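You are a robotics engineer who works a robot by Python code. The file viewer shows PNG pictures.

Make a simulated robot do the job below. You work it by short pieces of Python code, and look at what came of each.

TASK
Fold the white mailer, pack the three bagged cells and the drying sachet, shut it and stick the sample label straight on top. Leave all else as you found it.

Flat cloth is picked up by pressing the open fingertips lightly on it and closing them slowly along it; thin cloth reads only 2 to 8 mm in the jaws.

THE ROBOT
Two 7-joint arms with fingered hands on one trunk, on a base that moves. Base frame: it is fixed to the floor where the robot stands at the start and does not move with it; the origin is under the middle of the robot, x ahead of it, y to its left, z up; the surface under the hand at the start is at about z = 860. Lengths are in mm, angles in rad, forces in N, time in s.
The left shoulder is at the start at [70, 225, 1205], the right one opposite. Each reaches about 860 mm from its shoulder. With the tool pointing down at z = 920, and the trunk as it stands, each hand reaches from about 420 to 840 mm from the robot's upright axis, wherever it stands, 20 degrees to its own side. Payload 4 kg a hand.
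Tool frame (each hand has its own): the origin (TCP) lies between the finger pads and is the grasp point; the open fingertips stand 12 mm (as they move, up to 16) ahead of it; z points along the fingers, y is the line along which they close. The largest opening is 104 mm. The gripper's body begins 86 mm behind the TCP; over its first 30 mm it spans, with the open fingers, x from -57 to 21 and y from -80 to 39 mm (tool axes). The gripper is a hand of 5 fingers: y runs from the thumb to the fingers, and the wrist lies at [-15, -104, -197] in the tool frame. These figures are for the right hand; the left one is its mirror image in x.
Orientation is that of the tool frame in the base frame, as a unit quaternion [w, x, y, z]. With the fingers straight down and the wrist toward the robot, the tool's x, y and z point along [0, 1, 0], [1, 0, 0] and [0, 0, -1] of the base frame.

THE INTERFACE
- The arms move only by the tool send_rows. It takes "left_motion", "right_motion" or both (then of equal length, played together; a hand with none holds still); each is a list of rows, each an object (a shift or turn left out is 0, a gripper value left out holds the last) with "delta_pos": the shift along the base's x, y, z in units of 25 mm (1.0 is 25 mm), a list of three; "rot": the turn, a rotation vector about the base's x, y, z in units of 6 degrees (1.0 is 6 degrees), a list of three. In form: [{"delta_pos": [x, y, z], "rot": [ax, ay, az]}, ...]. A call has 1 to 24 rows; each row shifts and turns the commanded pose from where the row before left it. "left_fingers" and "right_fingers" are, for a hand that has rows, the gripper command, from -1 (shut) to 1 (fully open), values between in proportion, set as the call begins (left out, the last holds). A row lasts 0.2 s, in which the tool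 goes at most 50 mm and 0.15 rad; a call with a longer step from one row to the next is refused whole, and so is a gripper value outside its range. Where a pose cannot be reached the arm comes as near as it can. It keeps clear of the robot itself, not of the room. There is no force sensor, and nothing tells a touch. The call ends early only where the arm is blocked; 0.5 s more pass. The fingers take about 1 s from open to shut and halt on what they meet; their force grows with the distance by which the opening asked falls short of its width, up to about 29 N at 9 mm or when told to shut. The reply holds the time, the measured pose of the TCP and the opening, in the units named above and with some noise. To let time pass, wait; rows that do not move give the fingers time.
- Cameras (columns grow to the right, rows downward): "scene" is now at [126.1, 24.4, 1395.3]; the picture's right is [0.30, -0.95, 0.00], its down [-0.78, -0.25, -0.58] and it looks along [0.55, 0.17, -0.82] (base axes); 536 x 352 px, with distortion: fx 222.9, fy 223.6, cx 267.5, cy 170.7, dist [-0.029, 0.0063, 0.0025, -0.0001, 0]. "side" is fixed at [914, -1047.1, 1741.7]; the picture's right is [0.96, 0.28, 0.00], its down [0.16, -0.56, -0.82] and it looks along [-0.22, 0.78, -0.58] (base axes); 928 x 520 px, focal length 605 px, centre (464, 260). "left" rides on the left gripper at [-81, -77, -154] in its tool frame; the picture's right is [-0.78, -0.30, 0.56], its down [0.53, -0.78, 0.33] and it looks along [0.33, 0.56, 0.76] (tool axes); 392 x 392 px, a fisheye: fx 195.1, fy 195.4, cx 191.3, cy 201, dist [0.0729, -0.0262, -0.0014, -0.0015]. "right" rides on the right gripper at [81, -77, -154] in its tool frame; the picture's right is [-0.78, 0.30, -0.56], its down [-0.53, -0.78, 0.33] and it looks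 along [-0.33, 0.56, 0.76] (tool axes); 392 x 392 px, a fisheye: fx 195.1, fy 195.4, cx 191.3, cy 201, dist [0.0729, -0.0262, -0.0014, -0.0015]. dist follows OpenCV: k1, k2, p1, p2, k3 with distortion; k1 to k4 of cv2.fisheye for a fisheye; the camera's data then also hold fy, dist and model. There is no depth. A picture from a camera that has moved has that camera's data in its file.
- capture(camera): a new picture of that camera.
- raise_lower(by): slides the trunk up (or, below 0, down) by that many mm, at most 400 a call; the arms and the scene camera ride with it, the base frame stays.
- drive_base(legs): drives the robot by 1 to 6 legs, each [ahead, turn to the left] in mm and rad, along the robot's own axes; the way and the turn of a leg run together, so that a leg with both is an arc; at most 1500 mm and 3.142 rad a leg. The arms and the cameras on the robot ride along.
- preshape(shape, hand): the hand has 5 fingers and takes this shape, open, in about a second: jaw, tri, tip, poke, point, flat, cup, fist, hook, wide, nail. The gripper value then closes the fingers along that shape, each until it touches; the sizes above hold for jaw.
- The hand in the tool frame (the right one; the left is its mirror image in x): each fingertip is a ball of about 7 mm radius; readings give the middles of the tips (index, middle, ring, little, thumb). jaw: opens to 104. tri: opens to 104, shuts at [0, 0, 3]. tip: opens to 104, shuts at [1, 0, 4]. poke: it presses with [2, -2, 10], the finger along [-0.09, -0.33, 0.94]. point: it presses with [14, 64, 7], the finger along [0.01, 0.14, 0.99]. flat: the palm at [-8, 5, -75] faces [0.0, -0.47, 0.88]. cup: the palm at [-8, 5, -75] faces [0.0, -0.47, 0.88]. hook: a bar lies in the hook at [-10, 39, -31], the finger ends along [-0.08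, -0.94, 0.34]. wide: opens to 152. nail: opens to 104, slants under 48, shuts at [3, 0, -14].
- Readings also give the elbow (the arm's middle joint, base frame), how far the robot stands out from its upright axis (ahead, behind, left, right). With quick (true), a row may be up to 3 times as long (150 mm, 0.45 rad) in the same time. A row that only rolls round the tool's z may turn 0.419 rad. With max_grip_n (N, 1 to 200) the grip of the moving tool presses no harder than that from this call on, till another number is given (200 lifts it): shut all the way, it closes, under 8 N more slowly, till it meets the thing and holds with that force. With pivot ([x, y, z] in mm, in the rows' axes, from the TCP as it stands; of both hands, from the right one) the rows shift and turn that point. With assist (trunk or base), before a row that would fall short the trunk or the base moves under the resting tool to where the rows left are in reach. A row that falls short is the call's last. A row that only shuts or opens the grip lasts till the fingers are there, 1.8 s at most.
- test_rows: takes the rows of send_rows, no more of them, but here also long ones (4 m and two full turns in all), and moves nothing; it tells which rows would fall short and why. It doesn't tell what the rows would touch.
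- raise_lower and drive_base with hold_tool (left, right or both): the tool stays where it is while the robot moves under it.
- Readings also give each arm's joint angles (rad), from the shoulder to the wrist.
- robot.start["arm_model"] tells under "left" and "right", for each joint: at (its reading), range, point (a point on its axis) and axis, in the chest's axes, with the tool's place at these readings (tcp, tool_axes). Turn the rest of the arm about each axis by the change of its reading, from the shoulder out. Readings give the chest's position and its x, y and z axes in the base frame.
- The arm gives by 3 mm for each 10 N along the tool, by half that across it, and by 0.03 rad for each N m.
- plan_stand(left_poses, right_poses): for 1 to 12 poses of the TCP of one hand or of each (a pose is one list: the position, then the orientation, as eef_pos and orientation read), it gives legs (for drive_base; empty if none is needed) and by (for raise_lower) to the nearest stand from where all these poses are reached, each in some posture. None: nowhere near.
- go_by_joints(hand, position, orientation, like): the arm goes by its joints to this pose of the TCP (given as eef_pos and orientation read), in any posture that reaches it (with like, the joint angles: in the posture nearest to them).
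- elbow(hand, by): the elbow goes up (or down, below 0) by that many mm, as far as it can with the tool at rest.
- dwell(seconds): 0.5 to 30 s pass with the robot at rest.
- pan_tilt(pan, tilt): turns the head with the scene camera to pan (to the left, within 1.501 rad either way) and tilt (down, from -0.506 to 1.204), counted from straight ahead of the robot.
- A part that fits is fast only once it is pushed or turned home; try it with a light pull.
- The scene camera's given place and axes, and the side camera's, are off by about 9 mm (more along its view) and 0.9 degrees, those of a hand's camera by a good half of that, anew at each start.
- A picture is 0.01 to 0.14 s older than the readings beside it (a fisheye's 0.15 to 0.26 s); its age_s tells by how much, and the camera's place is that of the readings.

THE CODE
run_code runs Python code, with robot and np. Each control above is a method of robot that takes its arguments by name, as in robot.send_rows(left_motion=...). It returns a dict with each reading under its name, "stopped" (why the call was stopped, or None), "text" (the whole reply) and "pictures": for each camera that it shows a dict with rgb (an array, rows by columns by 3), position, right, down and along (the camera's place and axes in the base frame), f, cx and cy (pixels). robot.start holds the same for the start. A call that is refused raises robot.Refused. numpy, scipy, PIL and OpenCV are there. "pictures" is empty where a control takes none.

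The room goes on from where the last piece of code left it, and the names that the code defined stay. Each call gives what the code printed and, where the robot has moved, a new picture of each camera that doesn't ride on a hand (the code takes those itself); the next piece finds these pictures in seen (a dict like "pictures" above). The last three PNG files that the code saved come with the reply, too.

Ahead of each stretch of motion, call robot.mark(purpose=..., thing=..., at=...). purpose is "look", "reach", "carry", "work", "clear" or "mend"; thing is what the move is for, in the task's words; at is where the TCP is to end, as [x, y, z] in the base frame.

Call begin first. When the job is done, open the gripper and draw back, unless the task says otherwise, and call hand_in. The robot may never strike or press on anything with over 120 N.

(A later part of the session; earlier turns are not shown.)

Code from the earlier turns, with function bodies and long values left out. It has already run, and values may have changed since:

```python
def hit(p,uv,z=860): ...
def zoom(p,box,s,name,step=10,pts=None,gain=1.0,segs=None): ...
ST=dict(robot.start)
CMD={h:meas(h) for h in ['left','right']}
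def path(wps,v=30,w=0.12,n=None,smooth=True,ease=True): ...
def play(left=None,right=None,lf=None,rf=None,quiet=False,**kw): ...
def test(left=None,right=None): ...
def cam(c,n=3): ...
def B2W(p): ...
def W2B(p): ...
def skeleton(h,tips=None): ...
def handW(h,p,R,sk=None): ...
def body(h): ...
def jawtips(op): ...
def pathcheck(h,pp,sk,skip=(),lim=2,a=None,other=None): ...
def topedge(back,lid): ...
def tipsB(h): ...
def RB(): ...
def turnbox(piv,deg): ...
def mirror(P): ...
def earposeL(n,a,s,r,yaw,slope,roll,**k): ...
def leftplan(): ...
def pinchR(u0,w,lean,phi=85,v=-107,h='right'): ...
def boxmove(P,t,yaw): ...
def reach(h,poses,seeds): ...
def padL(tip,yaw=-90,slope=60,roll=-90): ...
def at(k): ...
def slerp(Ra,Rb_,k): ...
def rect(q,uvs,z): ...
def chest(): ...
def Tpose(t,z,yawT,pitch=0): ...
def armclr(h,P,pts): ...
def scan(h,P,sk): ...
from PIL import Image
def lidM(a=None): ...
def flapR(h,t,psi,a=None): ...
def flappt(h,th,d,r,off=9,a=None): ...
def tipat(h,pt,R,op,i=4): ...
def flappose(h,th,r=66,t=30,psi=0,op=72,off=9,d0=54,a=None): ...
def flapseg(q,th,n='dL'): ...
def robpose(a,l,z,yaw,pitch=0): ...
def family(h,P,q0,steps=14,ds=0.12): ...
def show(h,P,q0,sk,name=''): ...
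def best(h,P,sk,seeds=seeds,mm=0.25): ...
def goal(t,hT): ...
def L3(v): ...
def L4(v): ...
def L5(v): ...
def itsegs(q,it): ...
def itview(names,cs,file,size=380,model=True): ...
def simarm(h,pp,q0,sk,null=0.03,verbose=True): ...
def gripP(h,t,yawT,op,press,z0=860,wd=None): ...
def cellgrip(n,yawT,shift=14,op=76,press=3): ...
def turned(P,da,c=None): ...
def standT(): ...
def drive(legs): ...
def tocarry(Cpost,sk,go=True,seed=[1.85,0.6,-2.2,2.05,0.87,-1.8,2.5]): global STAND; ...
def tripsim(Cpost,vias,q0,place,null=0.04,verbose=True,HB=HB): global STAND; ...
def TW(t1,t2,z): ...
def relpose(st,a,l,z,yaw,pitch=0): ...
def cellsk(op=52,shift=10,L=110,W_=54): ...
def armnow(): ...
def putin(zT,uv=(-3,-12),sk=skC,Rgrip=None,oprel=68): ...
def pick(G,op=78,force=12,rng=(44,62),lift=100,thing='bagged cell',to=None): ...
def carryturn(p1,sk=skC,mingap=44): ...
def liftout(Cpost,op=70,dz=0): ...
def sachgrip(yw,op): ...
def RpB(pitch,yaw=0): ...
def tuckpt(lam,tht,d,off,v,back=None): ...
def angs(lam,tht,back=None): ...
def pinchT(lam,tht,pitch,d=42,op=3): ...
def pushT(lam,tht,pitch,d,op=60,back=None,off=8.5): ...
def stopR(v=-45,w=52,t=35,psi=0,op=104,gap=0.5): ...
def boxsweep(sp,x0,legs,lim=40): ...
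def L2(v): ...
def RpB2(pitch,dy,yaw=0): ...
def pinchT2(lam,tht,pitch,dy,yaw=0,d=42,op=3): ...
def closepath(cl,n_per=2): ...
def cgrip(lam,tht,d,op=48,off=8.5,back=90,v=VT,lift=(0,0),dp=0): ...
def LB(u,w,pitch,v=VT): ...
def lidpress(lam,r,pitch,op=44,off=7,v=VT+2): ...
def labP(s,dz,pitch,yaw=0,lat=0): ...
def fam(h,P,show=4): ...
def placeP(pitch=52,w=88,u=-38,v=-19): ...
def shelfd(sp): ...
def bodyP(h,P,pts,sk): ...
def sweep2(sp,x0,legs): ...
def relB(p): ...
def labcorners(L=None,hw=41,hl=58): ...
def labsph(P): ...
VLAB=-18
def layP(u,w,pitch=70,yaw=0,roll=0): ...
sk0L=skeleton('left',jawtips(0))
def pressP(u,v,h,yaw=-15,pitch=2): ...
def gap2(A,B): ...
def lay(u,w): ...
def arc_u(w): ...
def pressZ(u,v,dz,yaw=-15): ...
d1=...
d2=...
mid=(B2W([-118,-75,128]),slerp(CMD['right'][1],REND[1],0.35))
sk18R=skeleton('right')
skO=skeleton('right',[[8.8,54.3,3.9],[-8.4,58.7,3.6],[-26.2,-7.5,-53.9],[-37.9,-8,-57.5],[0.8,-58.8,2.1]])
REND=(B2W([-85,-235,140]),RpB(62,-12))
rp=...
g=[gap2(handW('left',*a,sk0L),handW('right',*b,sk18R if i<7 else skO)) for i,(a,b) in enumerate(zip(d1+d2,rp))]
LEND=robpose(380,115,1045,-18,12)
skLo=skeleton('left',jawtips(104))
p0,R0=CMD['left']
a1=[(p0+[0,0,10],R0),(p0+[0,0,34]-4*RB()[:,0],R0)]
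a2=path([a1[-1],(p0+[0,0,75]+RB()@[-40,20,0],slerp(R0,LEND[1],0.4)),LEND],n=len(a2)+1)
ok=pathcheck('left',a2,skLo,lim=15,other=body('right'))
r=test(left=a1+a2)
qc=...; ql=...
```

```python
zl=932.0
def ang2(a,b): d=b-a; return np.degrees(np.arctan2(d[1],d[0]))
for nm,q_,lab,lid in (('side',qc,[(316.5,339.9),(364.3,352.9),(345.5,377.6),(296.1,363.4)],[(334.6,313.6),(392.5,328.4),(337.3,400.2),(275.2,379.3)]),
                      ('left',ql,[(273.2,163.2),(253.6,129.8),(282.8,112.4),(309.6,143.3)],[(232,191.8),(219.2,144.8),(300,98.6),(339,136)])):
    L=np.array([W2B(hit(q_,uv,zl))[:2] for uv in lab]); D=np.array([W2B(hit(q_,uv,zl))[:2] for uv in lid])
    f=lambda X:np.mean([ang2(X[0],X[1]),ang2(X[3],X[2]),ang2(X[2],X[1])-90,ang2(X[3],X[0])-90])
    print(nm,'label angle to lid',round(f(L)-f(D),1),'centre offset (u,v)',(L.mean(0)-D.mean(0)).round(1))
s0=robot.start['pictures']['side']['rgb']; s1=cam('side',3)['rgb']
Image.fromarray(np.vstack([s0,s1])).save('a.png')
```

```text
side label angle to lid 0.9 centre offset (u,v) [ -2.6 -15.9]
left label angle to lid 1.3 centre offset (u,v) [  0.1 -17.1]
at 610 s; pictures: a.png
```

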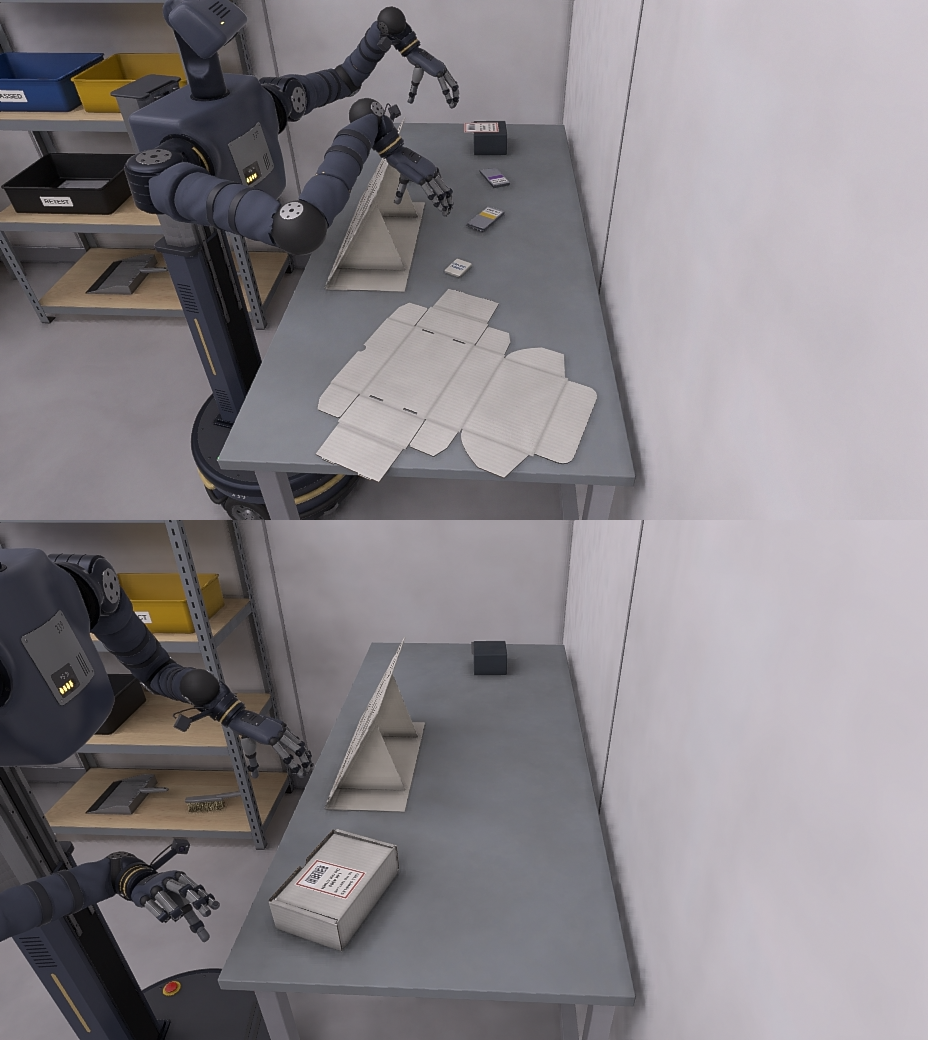

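Request:
hand_in()

```text
Handed in.
```

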